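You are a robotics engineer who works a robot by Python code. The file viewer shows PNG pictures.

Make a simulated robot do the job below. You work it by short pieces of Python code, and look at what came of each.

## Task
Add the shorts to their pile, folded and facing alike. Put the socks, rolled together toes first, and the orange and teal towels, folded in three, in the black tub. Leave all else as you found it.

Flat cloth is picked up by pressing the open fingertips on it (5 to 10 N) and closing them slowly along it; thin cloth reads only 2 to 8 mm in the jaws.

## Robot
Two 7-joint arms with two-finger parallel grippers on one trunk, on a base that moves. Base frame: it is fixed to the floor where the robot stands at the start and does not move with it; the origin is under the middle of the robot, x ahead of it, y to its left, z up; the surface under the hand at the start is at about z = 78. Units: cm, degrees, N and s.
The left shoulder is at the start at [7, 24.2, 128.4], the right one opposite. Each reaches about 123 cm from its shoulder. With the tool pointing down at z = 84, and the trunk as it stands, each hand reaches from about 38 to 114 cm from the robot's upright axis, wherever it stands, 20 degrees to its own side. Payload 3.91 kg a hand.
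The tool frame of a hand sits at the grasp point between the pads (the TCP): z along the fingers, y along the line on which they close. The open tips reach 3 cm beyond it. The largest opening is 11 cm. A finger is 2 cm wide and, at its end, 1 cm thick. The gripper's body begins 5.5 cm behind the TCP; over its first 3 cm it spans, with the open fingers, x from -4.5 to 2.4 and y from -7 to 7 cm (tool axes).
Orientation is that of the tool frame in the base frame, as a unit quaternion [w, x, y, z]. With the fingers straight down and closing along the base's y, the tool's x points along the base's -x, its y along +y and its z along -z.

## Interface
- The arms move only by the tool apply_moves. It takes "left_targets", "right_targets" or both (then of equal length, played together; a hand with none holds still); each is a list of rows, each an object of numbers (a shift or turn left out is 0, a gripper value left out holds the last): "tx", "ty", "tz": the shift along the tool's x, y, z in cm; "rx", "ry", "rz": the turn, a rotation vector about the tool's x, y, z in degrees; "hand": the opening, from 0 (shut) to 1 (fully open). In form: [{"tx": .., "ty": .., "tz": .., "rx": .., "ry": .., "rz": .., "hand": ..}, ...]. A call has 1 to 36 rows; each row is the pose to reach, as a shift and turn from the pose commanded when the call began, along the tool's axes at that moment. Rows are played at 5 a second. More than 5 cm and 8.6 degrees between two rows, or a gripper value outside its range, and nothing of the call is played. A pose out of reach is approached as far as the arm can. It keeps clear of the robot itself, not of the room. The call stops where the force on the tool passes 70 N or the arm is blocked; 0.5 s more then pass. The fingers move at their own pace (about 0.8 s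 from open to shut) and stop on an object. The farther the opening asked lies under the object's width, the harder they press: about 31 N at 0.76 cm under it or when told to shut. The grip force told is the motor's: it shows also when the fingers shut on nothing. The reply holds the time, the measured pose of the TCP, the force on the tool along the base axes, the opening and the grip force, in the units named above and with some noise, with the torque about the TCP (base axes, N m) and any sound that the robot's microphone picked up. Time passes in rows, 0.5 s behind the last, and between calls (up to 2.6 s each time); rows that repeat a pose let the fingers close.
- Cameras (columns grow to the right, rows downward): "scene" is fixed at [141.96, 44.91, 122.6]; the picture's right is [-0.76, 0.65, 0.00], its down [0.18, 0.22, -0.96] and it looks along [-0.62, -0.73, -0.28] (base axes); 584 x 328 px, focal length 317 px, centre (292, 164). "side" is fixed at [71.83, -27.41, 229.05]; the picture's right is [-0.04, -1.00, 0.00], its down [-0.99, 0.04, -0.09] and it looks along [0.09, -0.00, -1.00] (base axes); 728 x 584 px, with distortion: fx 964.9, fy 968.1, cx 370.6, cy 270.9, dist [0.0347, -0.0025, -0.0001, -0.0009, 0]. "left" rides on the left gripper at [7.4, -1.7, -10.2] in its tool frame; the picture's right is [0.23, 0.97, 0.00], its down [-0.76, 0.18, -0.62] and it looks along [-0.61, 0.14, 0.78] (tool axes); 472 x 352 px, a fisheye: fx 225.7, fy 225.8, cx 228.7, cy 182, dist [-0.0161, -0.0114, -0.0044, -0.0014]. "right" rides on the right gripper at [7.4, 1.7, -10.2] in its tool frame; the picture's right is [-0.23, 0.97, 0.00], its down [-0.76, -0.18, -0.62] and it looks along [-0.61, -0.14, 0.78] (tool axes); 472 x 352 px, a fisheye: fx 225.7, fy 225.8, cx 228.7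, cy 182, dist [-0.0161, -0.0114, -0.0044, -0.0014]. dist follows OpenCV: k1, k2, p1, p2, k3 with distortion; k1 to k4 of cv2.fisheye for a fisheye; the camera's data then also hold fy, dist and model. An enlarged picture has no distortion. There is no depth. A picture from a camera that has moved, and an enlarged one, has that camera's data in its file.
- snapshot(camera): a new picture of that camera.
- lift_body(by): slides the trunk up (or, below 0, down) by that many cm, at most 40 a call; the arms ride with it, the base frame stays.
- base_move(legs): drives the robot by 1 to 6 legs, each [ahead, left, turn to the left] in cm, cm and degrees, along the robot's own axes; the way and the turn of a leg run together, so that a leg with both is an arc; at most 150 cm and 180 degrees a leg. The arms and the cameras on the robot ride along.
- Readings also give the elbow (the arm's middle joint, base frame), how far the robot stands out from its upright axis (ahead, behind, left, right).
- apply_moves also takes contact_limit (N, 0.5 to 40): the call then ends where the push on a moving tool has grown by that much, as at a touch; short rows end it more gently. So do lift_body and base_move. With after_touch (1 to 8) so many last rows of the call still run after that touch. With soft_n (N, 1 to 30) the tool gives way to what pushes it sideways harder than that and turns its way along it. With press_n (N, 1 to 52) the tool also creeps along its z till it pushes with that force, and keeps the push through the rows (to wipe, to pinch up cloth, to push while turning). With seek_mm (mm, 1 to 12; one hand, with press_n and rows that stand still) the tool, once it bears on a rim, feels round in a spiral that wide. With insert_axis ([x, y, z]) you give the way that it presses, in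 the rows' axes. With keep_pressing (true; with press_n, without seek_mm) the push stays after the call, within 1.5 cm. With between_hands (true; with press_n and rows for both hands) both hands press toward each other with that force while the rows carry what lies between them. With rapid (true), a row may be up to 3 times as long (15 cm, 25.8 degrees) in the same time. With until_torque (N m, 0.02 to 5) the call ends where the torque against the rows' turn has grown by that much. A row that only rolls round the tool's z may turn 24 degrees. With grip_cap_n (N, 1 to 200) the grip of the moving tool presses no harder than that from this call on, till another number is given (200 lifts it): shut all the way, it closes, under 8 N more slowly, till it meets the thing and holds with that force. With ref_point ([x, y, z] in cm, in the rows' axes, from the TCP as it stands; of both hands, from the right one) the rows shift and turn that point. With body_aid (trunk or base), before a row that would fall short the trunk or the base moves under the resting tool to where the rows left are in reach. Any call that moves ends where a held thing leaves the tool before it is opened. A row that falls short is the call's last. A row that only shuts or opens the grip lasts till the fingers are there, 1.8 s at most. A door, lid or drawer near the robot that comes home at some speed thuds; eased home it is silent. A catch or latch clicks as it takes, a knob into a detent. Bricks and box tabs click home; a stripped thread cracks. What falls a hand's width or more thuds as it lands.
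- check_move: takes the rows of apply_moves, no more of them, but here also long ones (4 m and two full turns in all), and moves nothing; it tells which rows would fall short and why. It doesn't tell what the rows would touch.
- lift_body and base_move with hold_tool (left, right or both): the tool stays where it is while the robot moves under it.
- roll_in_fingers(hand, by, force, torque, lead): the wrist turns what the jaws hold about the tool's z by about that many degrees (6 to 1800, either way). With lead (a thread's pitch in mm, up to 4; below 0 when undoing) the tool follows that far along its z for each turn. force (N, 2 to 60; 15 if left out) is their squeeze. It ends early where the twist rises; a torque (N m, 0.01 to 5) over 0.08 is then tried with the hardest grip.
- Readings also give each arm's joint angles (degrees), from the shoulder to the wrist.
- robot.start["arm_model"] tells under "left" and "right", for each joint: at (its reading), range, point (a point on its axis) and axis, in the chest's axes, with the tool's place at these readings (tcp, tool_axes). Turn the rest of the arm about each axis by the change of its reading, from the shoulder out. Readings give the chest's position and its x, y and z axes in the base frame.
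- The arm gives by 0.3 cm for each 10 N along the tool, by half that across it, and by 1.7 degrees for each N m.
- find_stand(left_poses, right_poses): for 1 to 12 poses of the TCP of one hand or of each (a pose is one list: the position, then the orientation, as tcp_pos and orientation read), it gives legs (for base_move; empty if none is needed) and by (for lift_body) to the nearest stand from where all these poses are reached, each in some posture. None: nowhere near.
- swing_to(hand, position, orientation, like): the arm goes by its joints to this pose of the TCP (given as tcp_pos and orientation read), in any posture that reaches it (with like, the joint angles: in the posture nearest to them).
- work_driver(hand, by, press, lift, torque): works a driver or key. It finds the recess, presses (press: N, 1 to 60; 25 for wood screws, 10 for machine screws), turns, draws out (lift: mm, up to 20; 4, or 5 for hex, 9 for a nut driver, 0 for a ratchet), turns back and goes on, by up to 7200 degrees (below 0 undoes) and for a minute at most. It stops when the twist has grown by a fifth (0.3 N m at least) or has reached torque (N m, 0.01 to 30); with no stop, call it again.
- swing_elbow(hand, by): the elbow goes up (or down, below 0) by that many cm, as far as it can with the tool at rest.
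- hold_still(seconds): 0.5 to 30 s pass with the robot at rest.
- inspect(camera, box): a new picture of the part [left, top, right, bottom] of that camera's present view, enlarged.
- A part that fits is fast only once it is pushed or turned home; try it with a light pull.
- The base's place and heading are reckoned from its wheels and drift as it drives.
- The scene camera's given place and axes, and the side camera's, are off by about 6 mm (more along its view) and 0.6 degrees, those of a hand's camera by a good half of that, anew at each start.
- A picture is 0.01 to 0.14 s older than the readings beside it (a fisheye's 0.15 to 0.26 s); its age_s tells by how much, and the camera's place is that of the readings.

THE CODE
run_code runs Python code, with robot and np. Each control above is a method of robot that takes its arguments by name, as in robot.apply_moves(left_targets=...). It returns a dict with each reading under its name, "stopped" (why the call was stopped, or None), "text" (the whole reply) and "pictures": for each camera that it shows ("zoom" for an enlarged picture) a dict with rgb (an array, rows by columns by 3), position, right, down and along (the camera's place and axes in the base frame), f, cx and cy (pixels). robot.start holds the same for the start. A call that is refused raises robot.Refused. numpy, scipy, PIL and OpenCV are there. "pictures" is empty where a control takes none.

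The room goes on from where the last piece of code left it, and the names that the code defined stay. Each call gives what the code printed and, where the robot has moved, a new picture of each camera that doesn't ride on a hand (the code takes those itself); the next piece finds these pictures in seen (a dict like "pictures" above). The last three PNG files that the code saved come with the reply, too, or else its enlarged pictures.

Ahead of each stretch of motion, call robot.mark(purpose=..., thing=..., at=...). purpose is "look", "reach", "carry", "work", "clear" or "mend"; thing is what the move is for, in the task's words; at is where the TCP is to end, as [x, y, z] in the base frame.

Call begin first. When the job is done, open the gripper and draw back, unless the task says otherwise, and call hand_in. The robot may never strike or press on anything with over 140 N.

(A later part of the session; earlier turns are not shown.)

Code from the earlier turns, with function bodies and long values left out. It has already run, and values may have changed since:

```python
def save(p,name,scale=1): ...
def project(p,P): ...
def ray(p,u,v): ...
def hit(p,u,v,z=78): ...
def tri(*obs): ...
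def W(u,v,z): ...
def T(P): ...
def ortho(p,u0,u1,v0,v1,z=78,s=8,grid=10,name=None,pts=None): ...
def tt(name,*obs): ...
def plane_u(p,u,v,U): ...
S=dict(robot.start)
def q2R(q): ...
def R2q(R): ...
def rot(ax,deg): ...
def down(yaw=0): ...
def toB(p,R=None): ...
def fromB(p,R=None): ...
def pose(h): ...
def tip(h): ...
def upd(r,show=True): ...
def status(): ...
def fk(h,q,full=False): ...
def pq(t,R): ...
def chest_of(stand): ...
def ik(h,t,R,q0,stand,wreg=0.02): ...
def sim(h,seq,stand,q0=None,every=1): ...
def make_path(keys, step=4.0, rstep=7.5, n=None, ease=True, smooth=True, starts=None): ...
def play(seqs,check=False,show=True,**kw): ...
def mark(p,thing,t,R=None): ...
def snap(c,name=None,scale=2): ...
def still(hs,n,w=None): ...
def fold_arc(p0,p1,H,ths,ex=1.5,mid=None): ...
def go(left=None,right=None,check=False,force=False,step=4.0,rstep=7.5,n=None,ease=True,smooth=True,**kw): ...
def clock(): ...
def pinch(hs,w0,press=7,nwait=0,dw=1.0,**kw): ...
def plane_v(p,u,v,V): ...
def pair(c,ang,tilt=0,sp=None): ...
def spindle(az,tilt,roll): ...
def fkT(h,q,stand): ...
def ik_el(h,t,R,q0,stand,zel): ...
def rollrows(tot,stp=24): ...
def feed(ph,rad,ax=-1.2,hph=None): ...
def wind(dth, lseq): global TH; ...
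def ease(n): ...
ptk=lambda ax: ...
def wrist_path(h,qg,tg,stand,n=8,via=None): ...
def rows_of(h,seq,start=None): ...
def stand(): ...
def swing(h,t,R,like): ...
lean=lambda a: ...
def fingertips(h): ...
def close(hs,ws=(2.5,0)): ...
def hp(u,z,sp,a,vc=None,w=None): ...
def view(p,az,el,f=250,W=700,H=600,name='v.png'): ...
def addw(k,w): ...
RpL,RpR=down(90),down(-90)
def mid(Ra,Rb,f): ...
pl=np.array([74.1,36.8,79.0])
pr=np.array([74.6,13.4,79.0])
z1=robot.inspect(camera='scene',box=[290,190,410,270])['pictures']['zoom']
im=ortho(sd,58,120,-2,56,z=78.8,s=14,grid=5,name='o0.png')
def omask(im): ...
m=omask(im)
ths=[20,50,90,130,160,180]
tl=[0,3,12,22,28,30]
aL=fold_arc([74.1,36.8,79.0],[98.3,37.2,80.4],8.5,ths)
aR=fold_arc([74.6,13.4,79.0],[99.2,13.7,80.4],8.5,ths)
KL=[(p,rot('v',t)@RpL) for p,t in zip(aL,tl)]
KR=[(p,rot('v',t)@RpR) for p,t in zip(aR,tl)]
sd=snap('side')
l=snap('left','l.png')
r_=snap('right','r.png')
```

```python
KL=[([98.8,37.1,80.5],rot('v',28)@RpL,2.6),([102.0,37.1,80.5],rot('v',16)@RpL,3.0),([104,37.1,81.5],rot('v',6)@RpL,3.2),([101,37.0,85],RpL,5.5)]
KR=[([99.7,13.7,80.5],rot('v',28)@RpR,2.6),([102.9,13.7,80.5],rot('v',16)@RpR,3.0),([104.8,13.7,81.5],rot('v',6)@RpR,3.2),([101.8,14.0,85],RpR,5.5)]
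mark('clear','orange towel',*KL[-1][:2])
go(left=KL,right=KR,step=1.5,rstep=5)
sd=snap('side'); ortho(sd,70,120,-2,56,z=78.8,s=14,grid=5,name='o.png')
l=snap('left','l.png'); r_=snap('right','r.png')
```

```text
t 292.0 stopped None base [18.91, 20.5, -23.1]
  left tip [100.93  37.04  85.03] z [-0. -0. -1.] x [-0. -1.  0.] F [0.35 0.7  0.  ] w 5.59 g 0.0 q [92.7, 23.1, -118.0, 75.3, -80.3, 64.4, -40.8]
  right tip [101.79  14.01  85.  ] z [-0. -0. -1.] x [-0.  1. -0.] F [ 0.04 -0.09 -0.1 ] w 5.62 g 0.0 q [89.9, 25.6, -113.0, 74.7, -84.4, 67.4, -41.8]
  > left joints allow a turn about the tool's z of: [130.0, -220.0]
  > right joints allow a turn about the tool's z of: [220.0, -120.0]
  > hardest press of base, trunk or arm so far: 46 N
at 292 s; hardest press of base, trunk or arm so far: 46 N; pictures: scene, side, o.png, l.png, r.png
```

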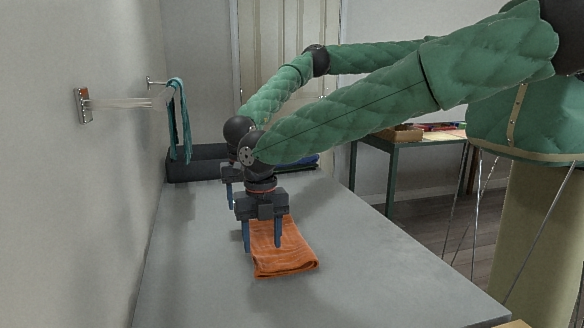

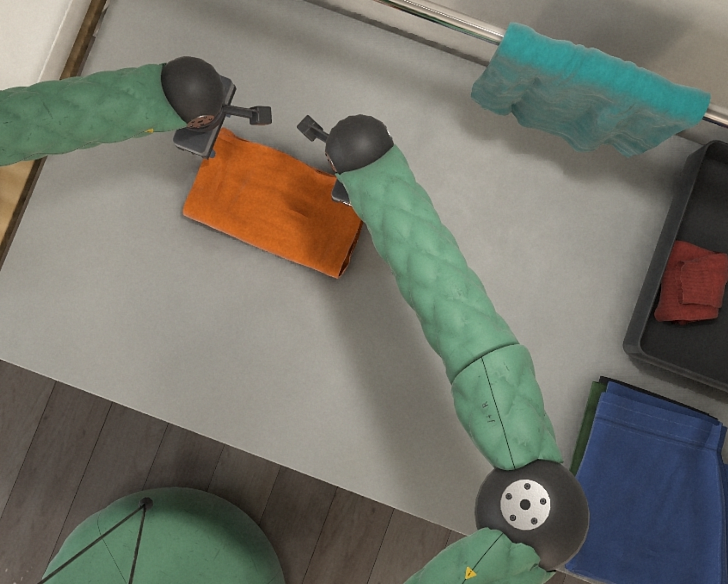

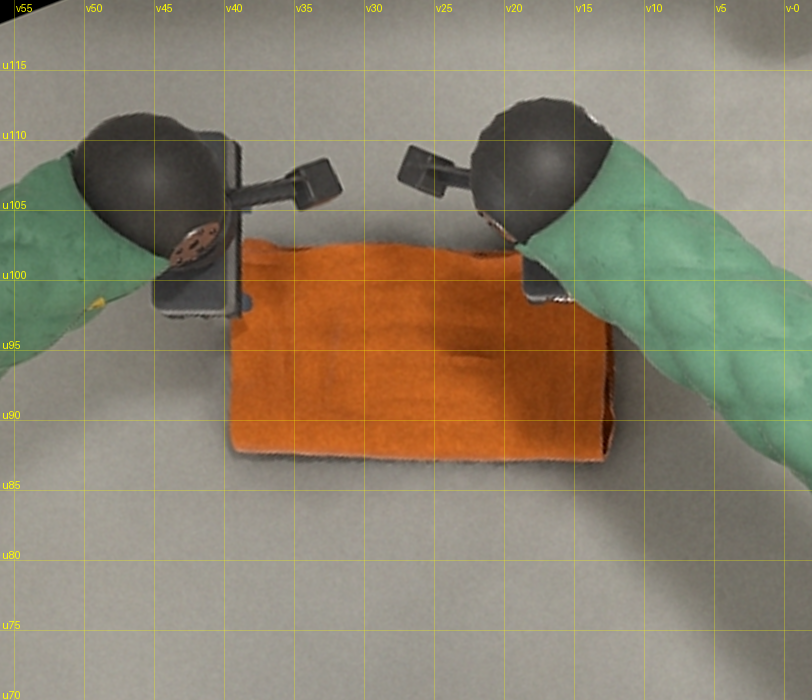

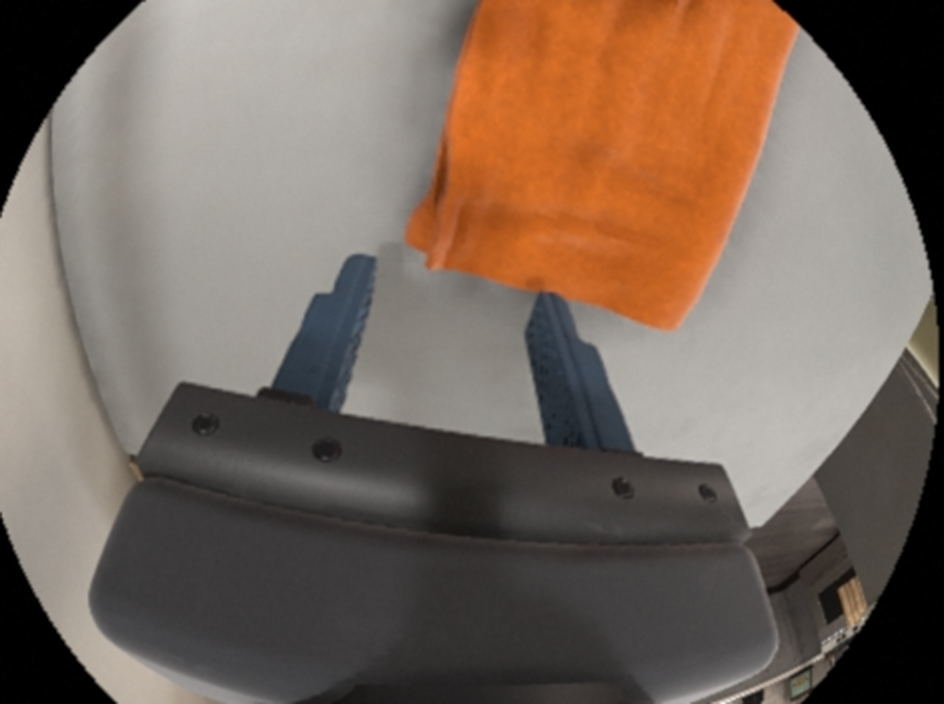

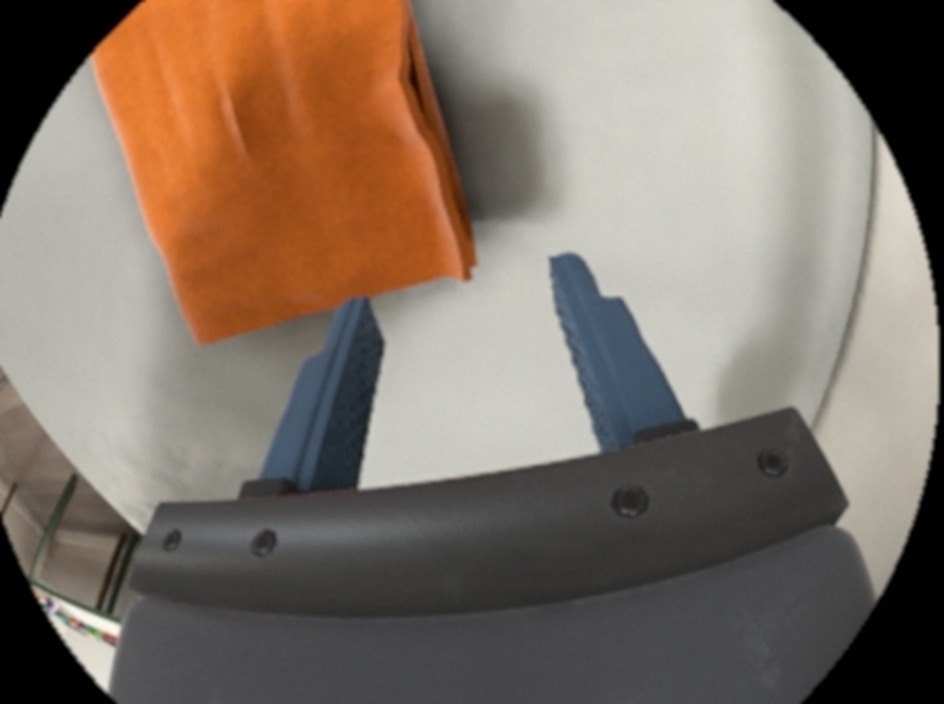

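```python
z1=robot.inspect(camera='scene',box=[235,235,335,290])['pictures']['zoom']; save(z1,'z1.png',2)
print('L',T(hit(l,406/2,238/2,78.8)),T(hit(l,428/2,266/2,79.4)),T(hit(l,437/2,170/2,79)),'near',T(hit(l,677/2,328/2,79)))
print('R',T(hit(r_,476/2,265/2,78.8)),T(hit(r_,469/2,280/2,79.4)),T(hit(r_,455/2,170/2,79)),'near',T(hit(r_,200/2,343/2,79)))
ortho(sd,85,130,-70,-20,z=78.8,s=14,grid=5,name='o.png')
```

```text
L [103.16  37.98  78.8 ] [101.91  38.9   79.4 ] [102.44  34.44  79.  ] near [87.86 39.29 79.  ]
R [102.14  11.94  78.8 ] [101.7   11.53  79.4 ] [102.24  16.75  79.  ] near [85.52 11.44 79.  ]
at 292 s; hardest press of base, trunk or arm so far: 46 N; pictures: z1.png, o.png
```

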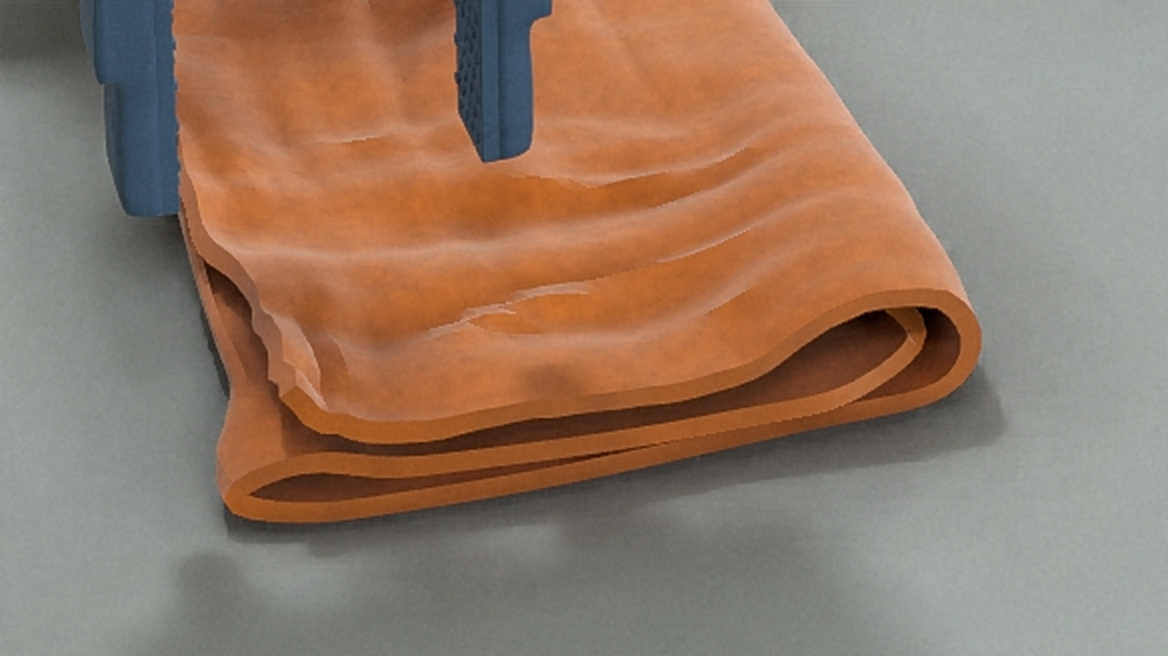

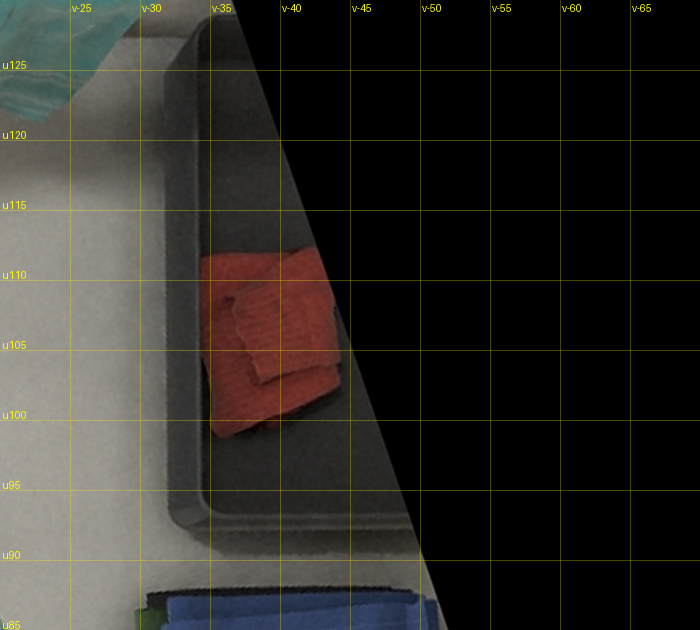

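```python
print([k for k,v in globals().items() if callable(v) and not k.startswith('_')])
RqL,RqR=rot('v',9)@RpL,rot('v',9)@RpR
pl=np.array([100.7,36.6,79.6]); pr=np.array([100.2,14.1,79.6])
mark('reach','orange towel',pl,RqL)
go(left=[(pl+[0.2,0,2],RqL,5.0),(pl,RqL,5.0)],right=[(pr+[0.2,0,2],RqR,5.0),(pr,RqR,5.0)],step=2.0)
pinch(('left','right'),5.0,press=7,nwait=4,dw=0.7)
l=snap('left','l.png'); r_=snap('right','r.png')
z1=robot.inspect(camera='scene',box=[235,235,335,290])['pictures']['zoom']; save(z1,'z1.png',2)
```

```text
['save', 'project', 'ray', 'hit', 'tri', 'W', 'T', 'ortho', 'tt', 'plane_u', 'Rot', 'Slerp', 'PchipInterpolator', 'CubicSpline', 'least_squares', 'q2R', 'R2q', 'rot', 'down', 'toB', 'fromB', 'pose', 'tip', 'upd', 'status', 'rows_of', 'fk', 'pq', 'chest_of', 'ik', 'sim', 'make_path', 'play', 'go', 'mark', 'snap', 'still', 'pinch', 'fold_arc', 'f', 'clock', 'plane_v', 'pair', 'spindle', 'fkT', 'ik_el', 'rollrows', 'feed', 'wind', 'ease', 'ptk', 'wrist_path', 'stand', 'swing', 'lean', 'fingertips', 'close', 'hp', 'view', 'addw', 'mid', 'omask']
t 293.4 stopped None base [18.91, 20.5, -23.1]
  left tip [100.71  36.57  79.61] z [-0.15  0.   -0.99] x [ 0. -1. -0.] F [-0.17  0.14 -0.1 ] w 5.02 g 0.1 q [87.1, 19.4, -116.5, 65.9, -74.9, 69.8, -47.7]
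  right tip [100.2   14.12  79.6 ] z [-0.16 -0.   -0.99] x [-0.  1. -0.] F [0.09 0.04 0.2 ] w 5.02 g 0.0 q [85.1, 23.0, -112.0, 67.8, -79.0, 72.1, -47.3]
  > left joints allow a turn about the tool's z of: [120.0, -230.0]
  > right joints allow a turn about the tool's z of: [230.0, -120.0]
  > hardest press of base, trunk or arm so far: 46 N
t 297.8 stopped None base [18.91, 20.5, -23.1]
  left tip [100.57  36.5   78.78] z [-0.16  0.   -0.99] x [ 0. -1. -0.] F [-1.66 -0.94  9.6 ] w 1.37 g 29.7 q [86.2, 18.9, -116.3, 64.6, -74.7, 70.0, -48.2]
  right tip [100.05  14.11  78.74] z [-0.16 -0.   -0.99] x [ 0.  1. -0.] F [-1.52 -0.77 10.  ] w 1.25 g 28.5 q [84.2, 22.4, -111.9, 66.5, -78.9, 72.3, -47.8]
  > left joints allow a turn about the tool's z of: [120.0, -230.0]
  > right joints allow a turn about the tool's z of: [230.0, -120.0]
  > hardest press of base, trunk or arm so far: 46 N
at 298 s; hardest press of base, trunk or arm so far: 46 N; pictures: scene, side, l.png, r.png, z1.png
```

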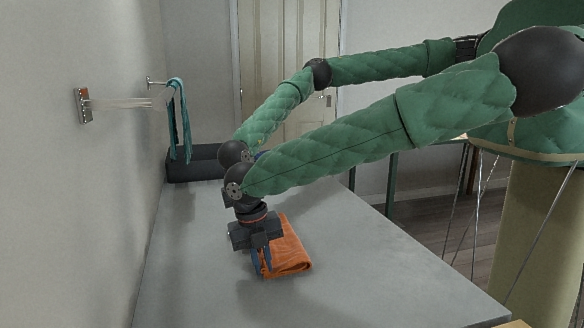

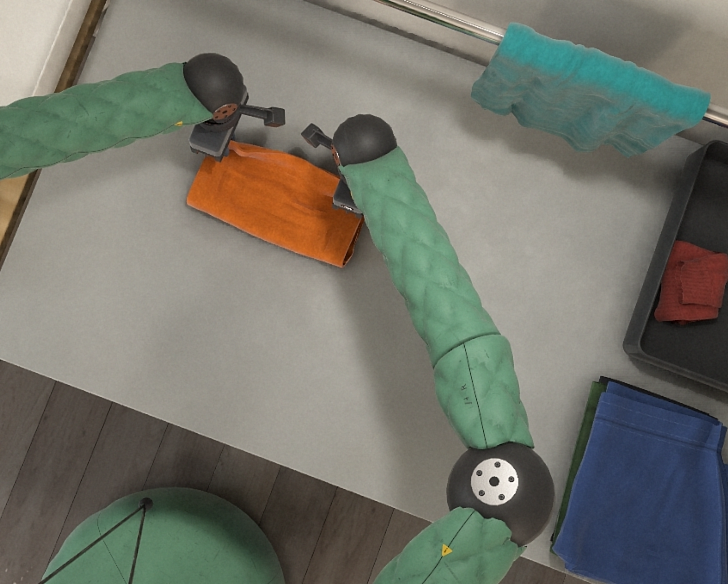

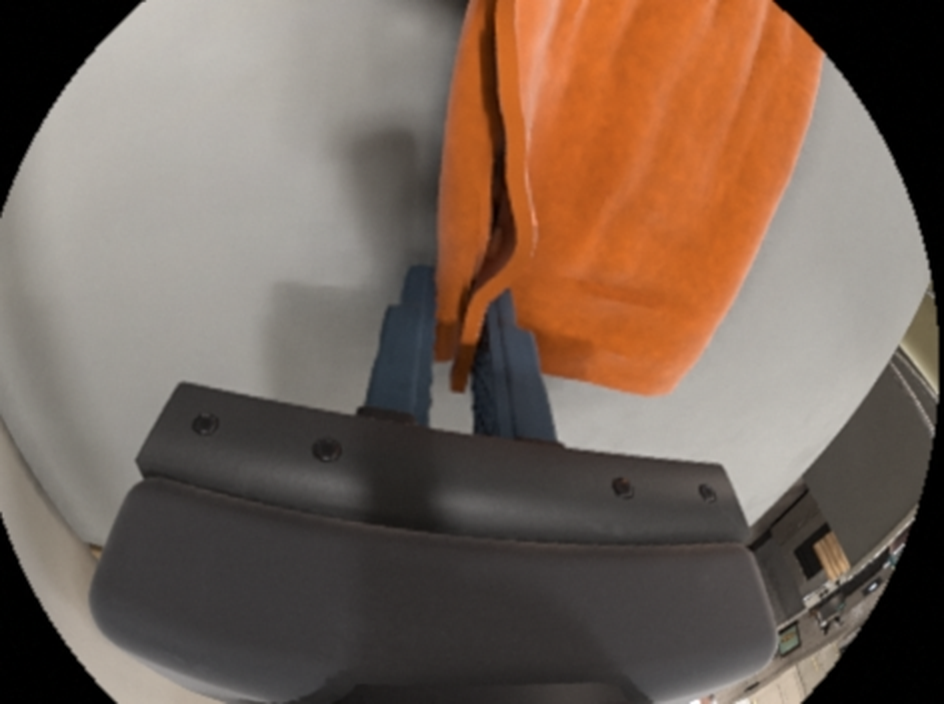

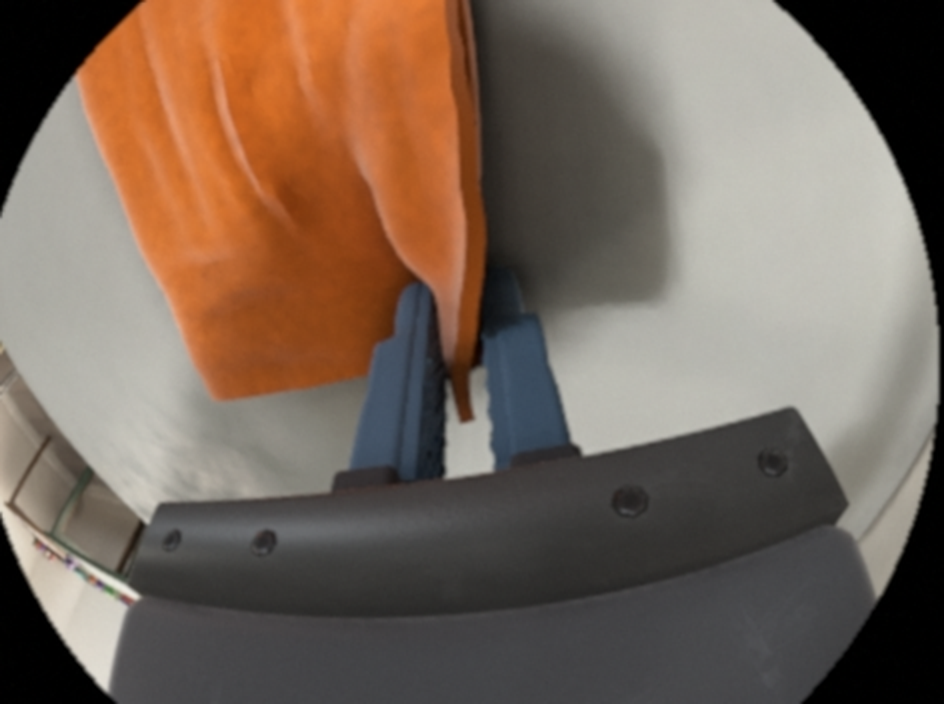

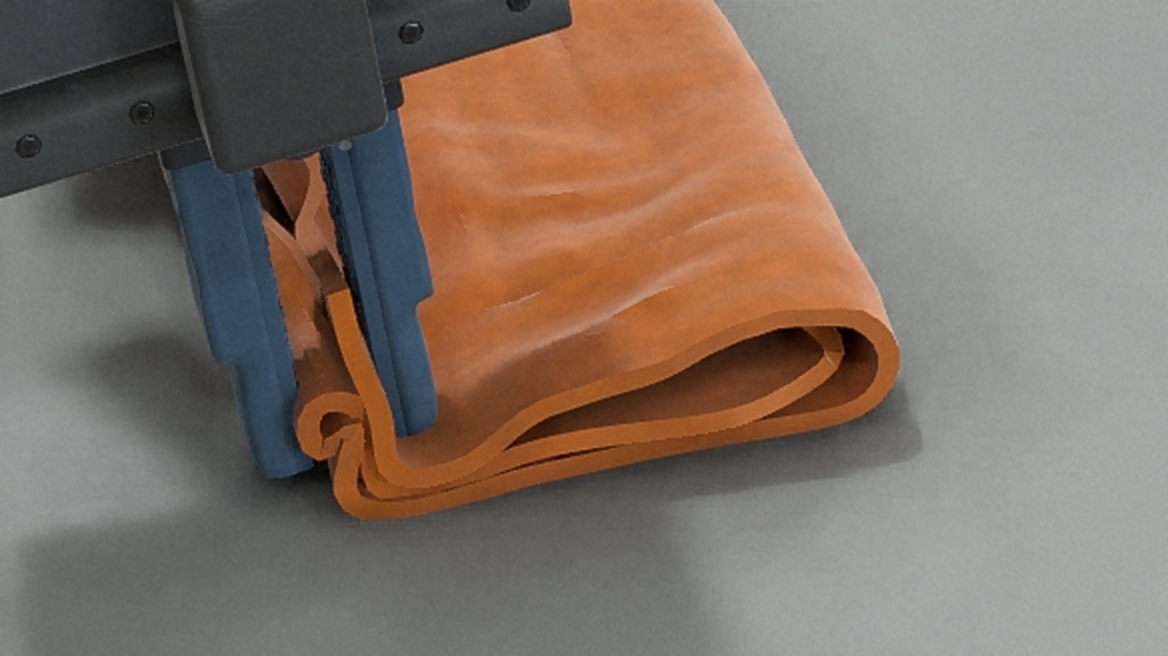

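```python
KL=[([99.6,36.55,82.5],rot('v',7)@RpL),([93,36.55,91],rot('v',3)@RpL),([88,36.55,104],RpL)]
KR=[([99.2,14.1,82.5],rot('v',7)@RpR),([92.8,14.1,91],rot('v',3)@RpR),([88,14.1,104],RpR)]
mark('carry','orange towel',*KL[-1])
go(left=KL,right=KR,step=2.2)
l=snap('left','l.png'); r_=snap('right','r.png')
z1=robot.inspect(camera='scene',box=[230,100,390,220])['pictures']['zoom']; save(z1,'z1.png',2)
```

```text
t 301.9 stopped None base [18.91, 20.5, -23.1]
  left tip [ 87.86  36.67 103.6 ] z [-0. -0. -1.] x [ 0. -1.  0.] F [ 0.42 -0.47  0.  ] w 1.22 g 24.5 q [107.1, 33.3, -114.8, 101.4, -78.8, 72.4, -26.9]
  right tip [ 87.7   14.07 103.55] z [ 0.01  0.01 -1.  ] x [-0.    1.    0.01] F [-0.13  0.81 -0.5 ] w 1.14 g 24.7 q [103.6, 37.2, -110.0, 102.7, -82.5, 75.8, -27.1]
  > left joints allow a turn about the tool's z of: [140.0, -210.0]
  > right joints allow a turn about the tool's z of: [200.0, -140.0]
  > hardest press of base, trunk or arm so far: 46 N
at 302 s; hardest press of base, trunk or arm so far: 46 N; pictures: scene, side, l.png, r.png, z1.png
```

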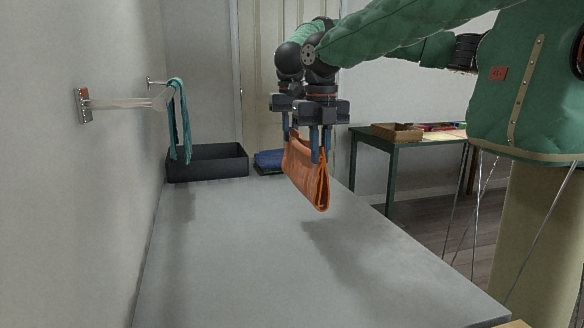

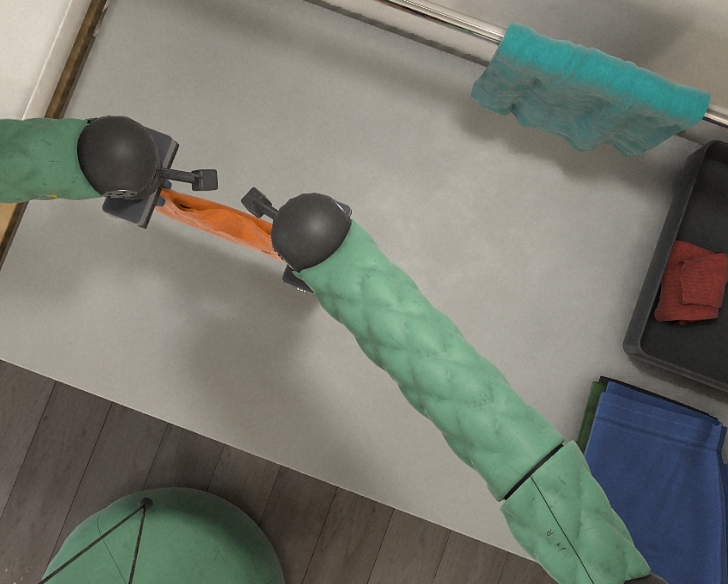

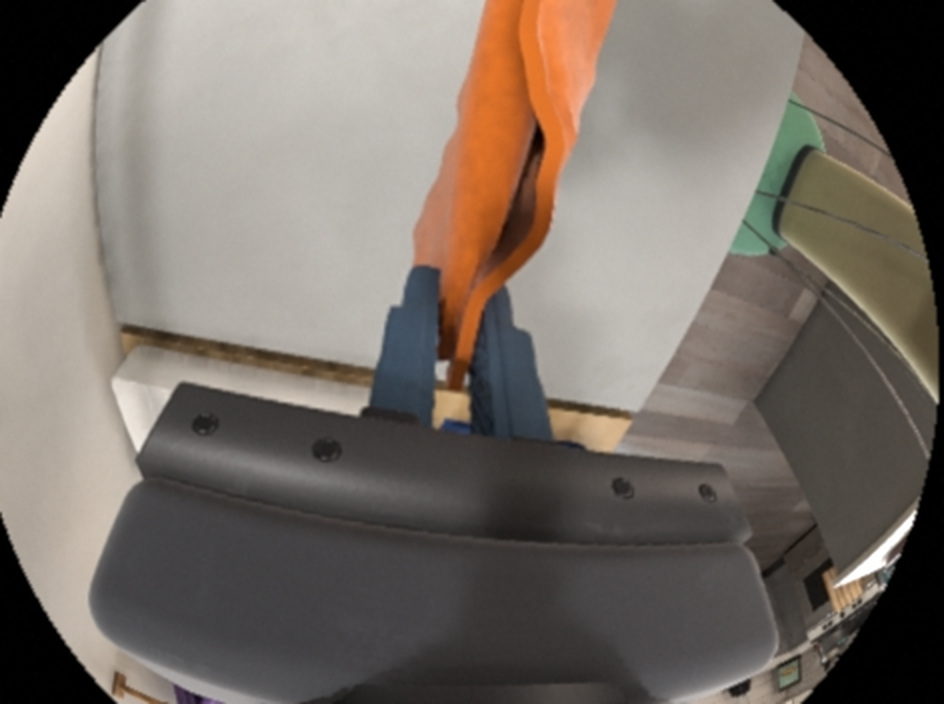

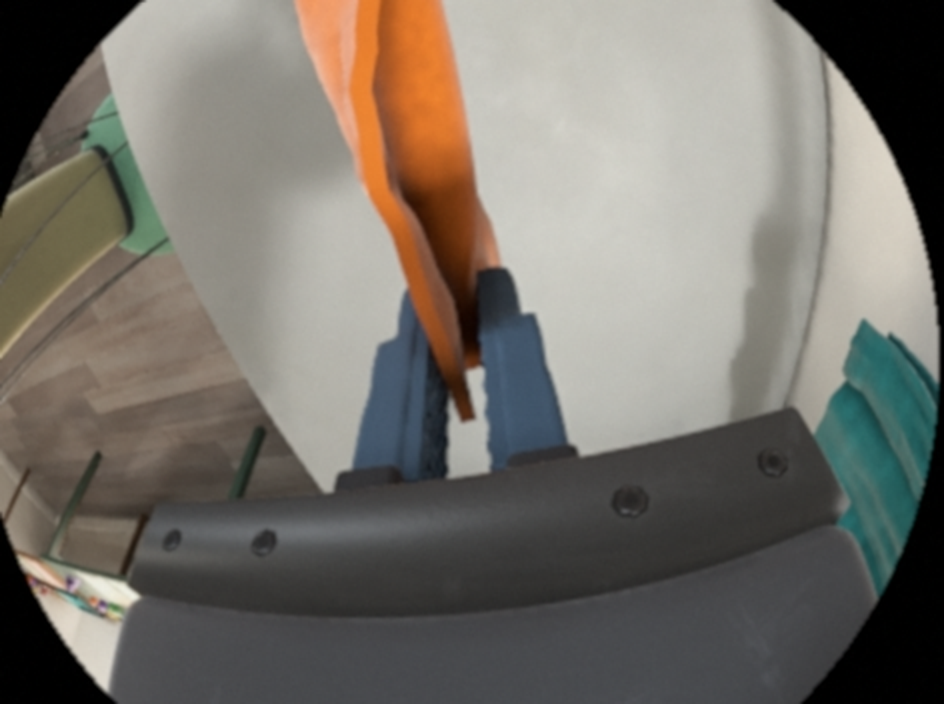

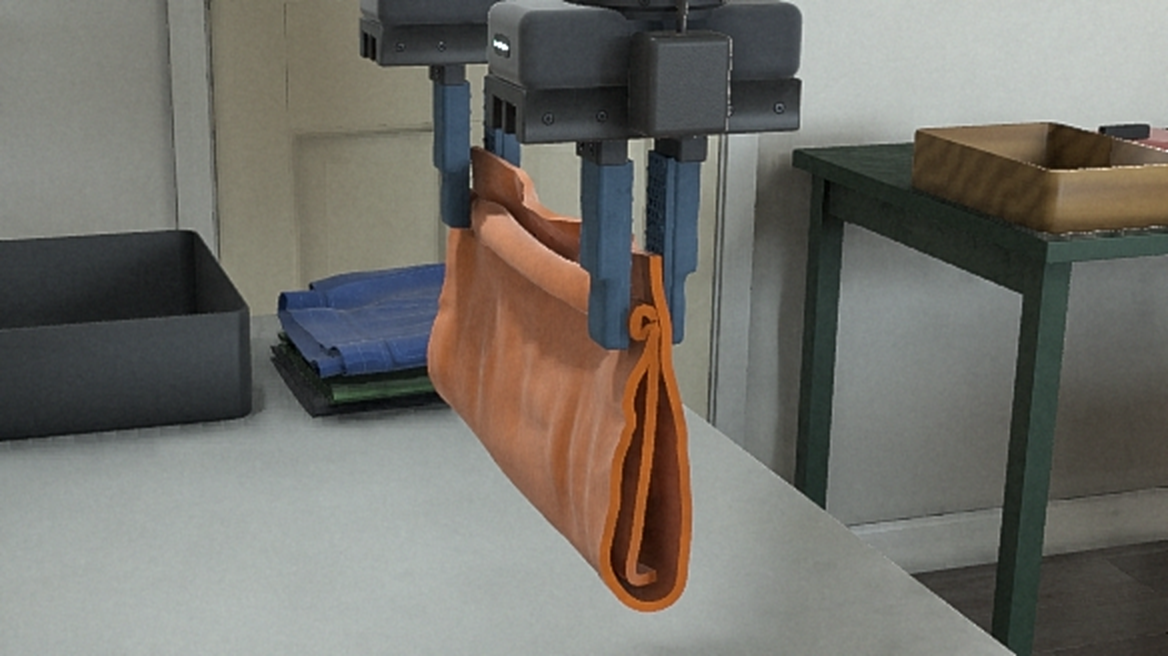

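```python
sc=snap('scene')
for nm,x,y in (('green leg foot',387,218),('leg2',352,192)): print(nm,T(hit(sc,x,y,0)))
for z in (70,75,80): print(z,T(hit(sc,391,140,z)),T(hit(sc,349,128,z)))
def leg_to(u,v,hd):
    s=stand(); th=hd-s[2]; d=rot('z',-s[2])@np.array([u-s[0],v-s[1],0]); a=np.radians(th)/2
    g=rot('z',-th/2)@d/(np.sinc(a/np.pi)); return [round(float(g[0]),1),round(float(g[1]),1),round(float(th),1)]
TS=(22,-34,-18,128.67)
print(leg_to(*TS[:3]))
def hang(c,ang,sp,tilt=0):
    # c: middle of tips; ang: turn of the pair about z (0: left hand at +v)
    Rz=rot('z',ang); c=np.asarray(c,float)
    return (c+Rz@np.array([0,sp/2,0]),Rz@rot('v',tilt)@RpL),(c-Rz@np.array([0,sp/2,0]),Rz@rot('v',tilt)@RpR)
s0=stand(); c0=(tip('left')+tip('right'))/2
c1=np.array([TS[0],TS[1],0])+rot('z',TS[2]-s0[2])@(c0-np.array([s0[0],s0[1],0])); print(c1)
st=hang(c1,TS[2]-s0[2],22.5)
ks=[hang([104,-57,103.6],-60,22.5),hang([108.5,-57,102],-90,22.5),hang([108.5,-57,90],-90,22.5),hang([108.5,-47,80.6],-90,22.5)]
sq=make_path({'left':[k[0] for k in ks],'right':[k[1] for k in ks]},starts={'left':st[0]+(None,),'right':st[1]+(None,)})
for h in ('left','right'): sim(h,sq[h],TS,every=2)
```

```text
green leg foot [ -38.86 -118.95    0.  ]
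leg2 [ -38.21 -183.4     0.  ]
70 [ -33.59 -115.64   70.  ] [ -26.63 -174.99   70.  ]
75 [-19.71 -95.37  75.  ] [ -13.41 -149.08   75.  ]
80 [ -5.82 -75.1   80.  ] [  -0.19 -123.17   80.  ]
[22.0, -57.9, -18.3]
[ 96.29 -59.57 103.58]
left 0 [101. -49. 104.] [ 105.   33. -113.   99.  -80.   73.  -31.] err 0.0 0.0 elbow [ 89.  -2. 139.]
left 2 [105. -49. 104.] [ 102.   32. -110.   92.  -80.   76.  -48.] err 0.0 0.0 elbow [ 89.  -3. 137.]
left 4 [110. -50. 104.] [  99.   30. -107.   84.  -81.   78.  -67.] err 0.0 0.0 elbow [ 90.  -5. 135.]
left 6 [114. -51. 104.] [  98.   27. -105.   77.  -81.   80.  -85.] err 0.0 0.0 elbow [ 91.  -8. 134.]
left 8 [118. -54. 103.] [  95.   22. -104.   67.  -81.   81. -103.] err 0.0 0.0 elbow [ 91. -13. 132.]
left 10 [120. -57. 102.] [  94.   18. -103.   60.  -82.   82. -120.] err 0.0 0.0 elbow [ 91. -17. 131.]
left 12 [120. -57.  96.] [  90.   18. -103.   58.  -84.   79. -122.] err 0.0 0.0 elbow [ 91. -17. 127.]
left 14 [120. -57.  88.] [  85.   17. -103.   56.  -86.   75. -123.] err 0.0 0.0 elbow [ 90. -18. 123.]
left 16 [120. -51.  83.] [  82.   21. -103.   59.  -89.   72. -124.] err 0.0 0.0 elbow [ 90. -14. 120.]
left 18 [120. -47.  81.] [  80.   25. -103.   61.  -90.   71. -124.] err 0.0 0.0 elbow [ 90. -10. 119.]
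right 0 [ 93. -70. 104.] [ 102.   36. -109.  101.  -83.   76.  -25.] err 0.0 0.0 elbow [  55. -101.  137.]
right 2 [ 93. -68. 104.] [ 101.   35. -108.  101.  -83.   77.  -11.] err 0.0 0.0 elbow [  57. -100.  137.]
right 4 [ 94. -65. 104.] [ 101.   33. -107.  101.  -83.   77.    5.] err 0.0 0.0 elbow [ 58. -99. 136.]
right 6 [ 94. -62. 104.] [ 100.   30. -106.  100.  -83.   77.   20.] err 0.0 0.0 elbow [ 60. -97. 136.]
right 8 [ 96. -59. 103.] [  99.   27. -105.   98.  -83.   78.   36.] err 0.0 0.0 elbow [ 62. -95. 136.]
right 10 [ 97. -57. 102.] [  98.   24. -105.   95.  -84.   77.   50.] err 0.0 0.0 elbow [ 64. -93. 135.]
right 12 [ 97. -57.  96.] [  94.   24. -106.   94.  -88.   75.   52.] err 0.0 0.0 elbow [ 65. -93. 131.]
right 14 [ 97. -57.  88.] [  88.   22. -107.   92.  -92.   72.   52.] err 0.0 0.0 elbow [ 65. -92. 126.]
right 16 [ 97. -51.  83.] [  84.   18. -107.   89.  -96.   71.   55.] err 0.0 0.0 elbow [ 67. -88. 122.]
right 18 [ 97. -47.  81.] [  81.   14. -106.   87.  -98.   71.   57.] err 0.0 0.0 elbow [ 69. -85. 119.]
at 303 s; hardest press of base, trunk or arm so far: 46 N; pictures: none, as the robot has not moved
```

```python
mark('carry','orange towel',*st[0])
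r=upd(robot.base_move(legs=[leg_to(*TS[:3])])); print(stand())
l=snap('left','l.png'); r_=snap('right','r.png')
z1=robot.inspect(camera='scene',box=[150,80,330,200])['pictures']['zoom']; save(z1,'z1.png',2)
```

```text
t 307.2 stopped None base [6.32, -40.38, -41.3]
  left tip [ 99.87 -48.94 103.6 ] z [ 0.01 -0.   -1.  ] x [-0.31 -0.95  0.  ] F [ 0.41 -0.69  0.1 ] w 1.22 g 24.1 q [107.2, 33.4, -114.8, 101.6, -79.4, 72.1, -26.8]
  right tip [ 92.65 -70.4  103.57] z [ 0.01  0.   -1.  ] x [0.31 0.95 0.01] F [ 0.26  0.66 -0.2 ] w 1.18 g 25.8 q [103.6, 37.2, -110.0, 102.7, -82.4, 75.8, -27.2]
  > hardest press of base, trunk or arm so far: 46 N
(np.float64(21.8370410581552), np.float64(-34.54895711630735), -17.9, 128.16)
at 308 s; hardest press of base, trunk or arm so far: 46 N; pictures: scene, side, l.png, r.png, z1.png
```

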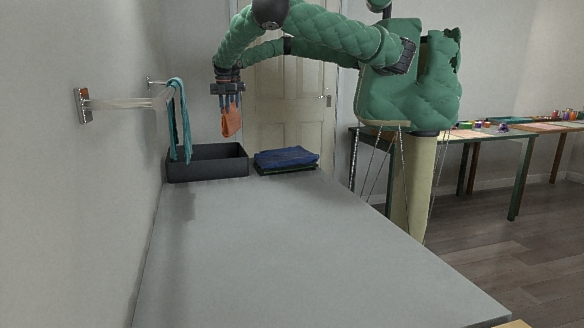

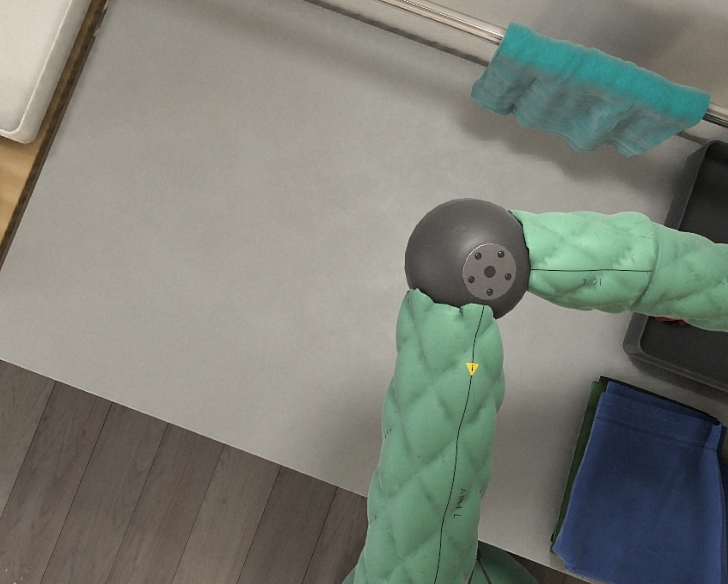

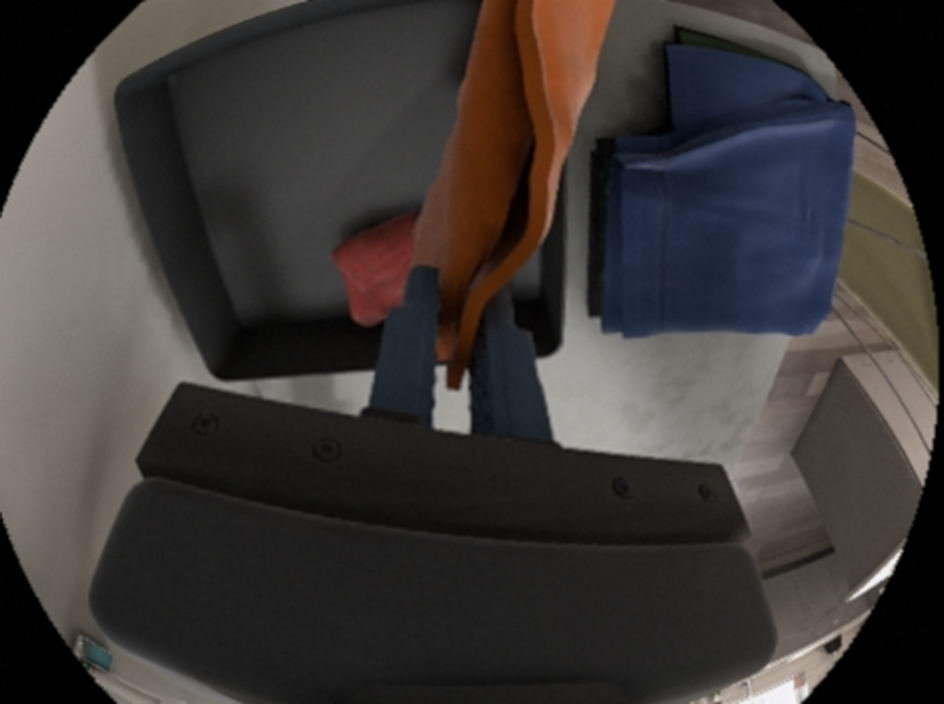

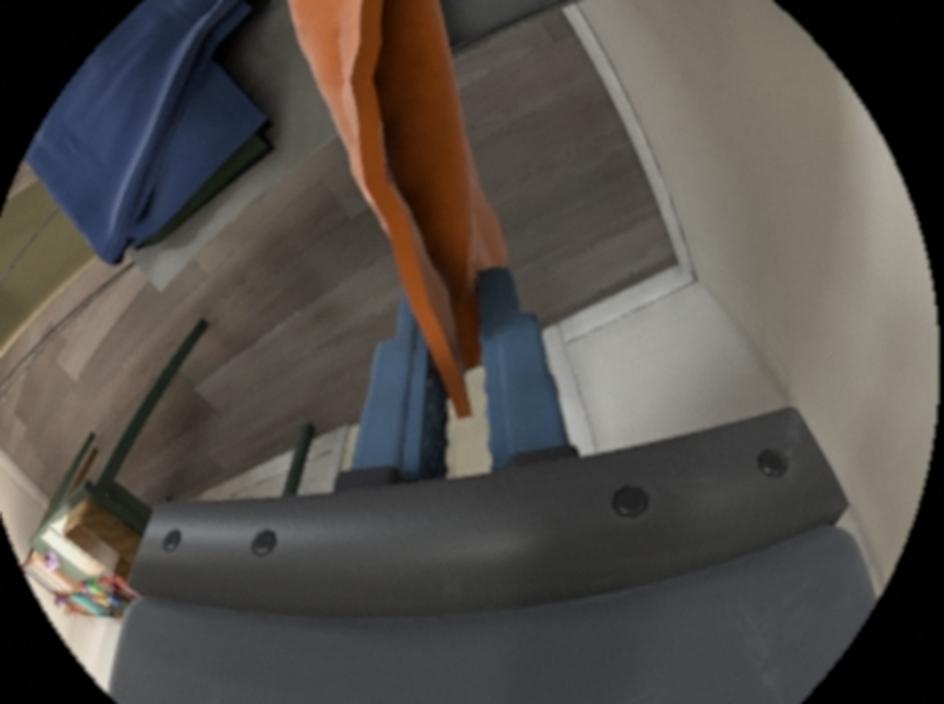

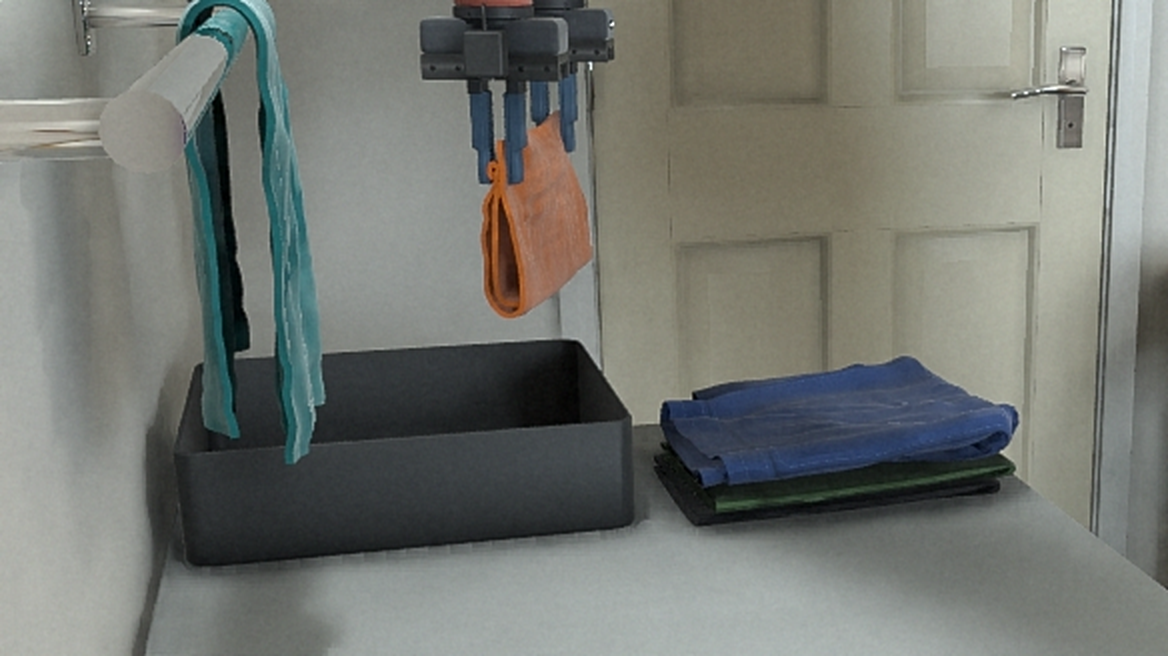

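```python
for nm,x,y,z in (('rim far right',117,88,87.6),('rim far left',216,380,87.6),('rim near left',562,355,87.6),('rim right mid',300,3,87.6),('floor far right',170,78,78.4),('floor far left',243,325,78.4),('floor right',330,15,78.4),('sock',333,250,80.5),('sock',410,213,81),('sock',360,325,80.5)):
    print(nm,T(hit(l,x/2,y/2,z)))
ortho(l,85,132,-70,-24,z=78.4,s=14,grid=5,name='o.png')
ortho(l,85,132,-70,-24,z=87.6,s=14,grid=5,name='o2.png')
```

```text
rim far right [124.68 -62.1   87.6 ]
rim far left [124.71 -33.47  87.6 ]
rim near left [ 92.82 -33.66  87.6 ]
rim right mid [108.6  -62.66  87.6 ]
floor far right [125.58 -61.95  78.4 ]
floor far left [125.43 -33.71  78.4 ]
floor right [109.18 -62.72  78.4 ]
sock [111.98 -41.74  80.5 ]
sock [104.5  -44.48  81.  ]
sock [111.15 -33.52  80.5 ]
at 308 s; hardest press of base, trunk or arm so far: 46 N; pictures: o.png, o2.png
```

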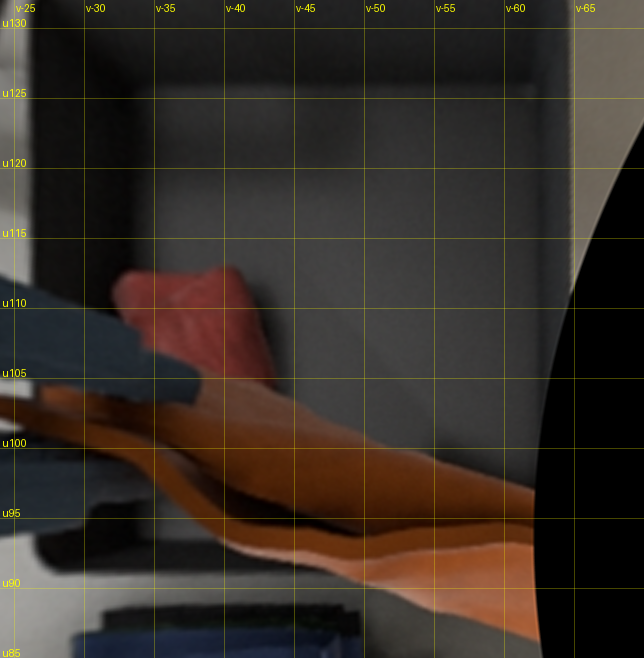

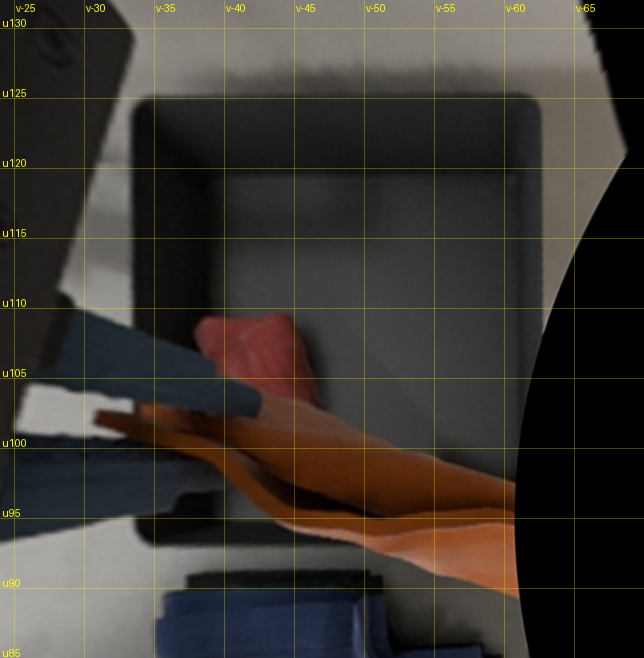

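```python
def segdist(a,b,c,d,n=40):
    P=a+(b-a)*np.linspace(0,1,n)[:,None]; Q=c+(d-c)*np.linspace(0,1,n)[:,None]
    return np.min(np.linalg.norm(P[:,None]-Q[None],axis=2))
def clear_rail(h,seq,st=None):
    st=st or stand(); q=S[h+'_joint angles']; c,C=chest_of(st); out=[]
    for s in seq:
        for _ in range(2): q,ep,er,el=ik(h,s[0],s[1],q,st)
        pts=[C@p+c for p in fk(h,q,True)[2]]
        A,B=np.array([117.7,-34,117.7]),np.array([117.7,47,117.7])
        out.append(round(min(segdist(pts[3],pts[5],A,B),segdist(pts[5],np.asarray(s[0]),A,B)),1))
    return out
c0=(tip('left')+tip('right'))/2; SPD=np.linalg.norm(tip('left')-tip('right'))-0.1; print(c0,SPD)
d=tip('left')-tip('right'); a0=np.degrees(np.arctan2(-d[0],d[1])); print(a0)
c2=np.array([108.7,-50,102])
k1=[hang(c0+(c2-c0)*f,a0+(-90-a0)*f,SPD,20*f) for f in np.linspace(0,1,7)[1:]]
k2=[hang([108.7,-49.5,93],-90,SPD,20),hang([108.7,-51.3,88.8],-90,SPD,16),hang([108.7,-55,84.8],-90,SPD,8),hang([108.7,-57.7,80.4],-90,SPD,0)]
print(clear_rail('left',[k[0] for k in k1+k2]))
go(left=[k[0] for k in k1+k2],right=[k[1] for k in k1+k2],check=True)
mark('carry','orange towel',*k2[-1][0])
go(left=[k[0] for k in k1],right=[k[1] for k in k1],step=2.5,rstep=6)
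print(fromB(S['left_elbow']))
l=snap('left','l.png'); r_=snap('right','r.png')
z1=robot.inspect(camera='scene',box=[130,70,310,190])['pictures']['zoom']; save(z1,'z1.png',2)
```

```text
[ 96.26 -59.67 103.59] 22.544664404919896
-18.587328457733072
[np.float64(19.5), np.float64(16.7), np.float64(15.1), np.float64(14.6), np.float64(14.9), np.float64(15.6), np.float64(12.6), np.float64(12.8), np.float64(14.1), np.float64(15.9)]
rows 19 every row is in reach
t 312.3 stopped None base [6.33, -40.37, -41.3]
  left tip [119.99 -49.96 102.06] z [ 0.01  0.34 -0.94] x [-1.    0.   -0.01] F [-0.95 -0.08 -0.6 ] w 1.1 g 20.5 q [99.5, 16.7, -114.9, 61.2, -81.9, 91.8, -120.7]
  right tip [ 97.44 -50.05 101.91] z [-0.    0.34 -0.94] x [ 1.  0. -0.] F [ 0.59  0.15 -0.3 ] w 0.91 g 27.8 q [99.5, 24.2, -107.5, 96.3, -69.4, 60.4, 46.6]
  > left joints allow a turn about the tool's z of: [50.0, -300.0]
  > right joints allow a turn about the tool's z of: [160.0, -220.0]
  > hardest press of base, trunk or arm so far: 46 N
[ 89.68 -17.63 135.4 ]
at 313 s; hardest press of base, trunk or arm so far: 46 N; pictures: scene, side, l.png, r.png, z1.png
```

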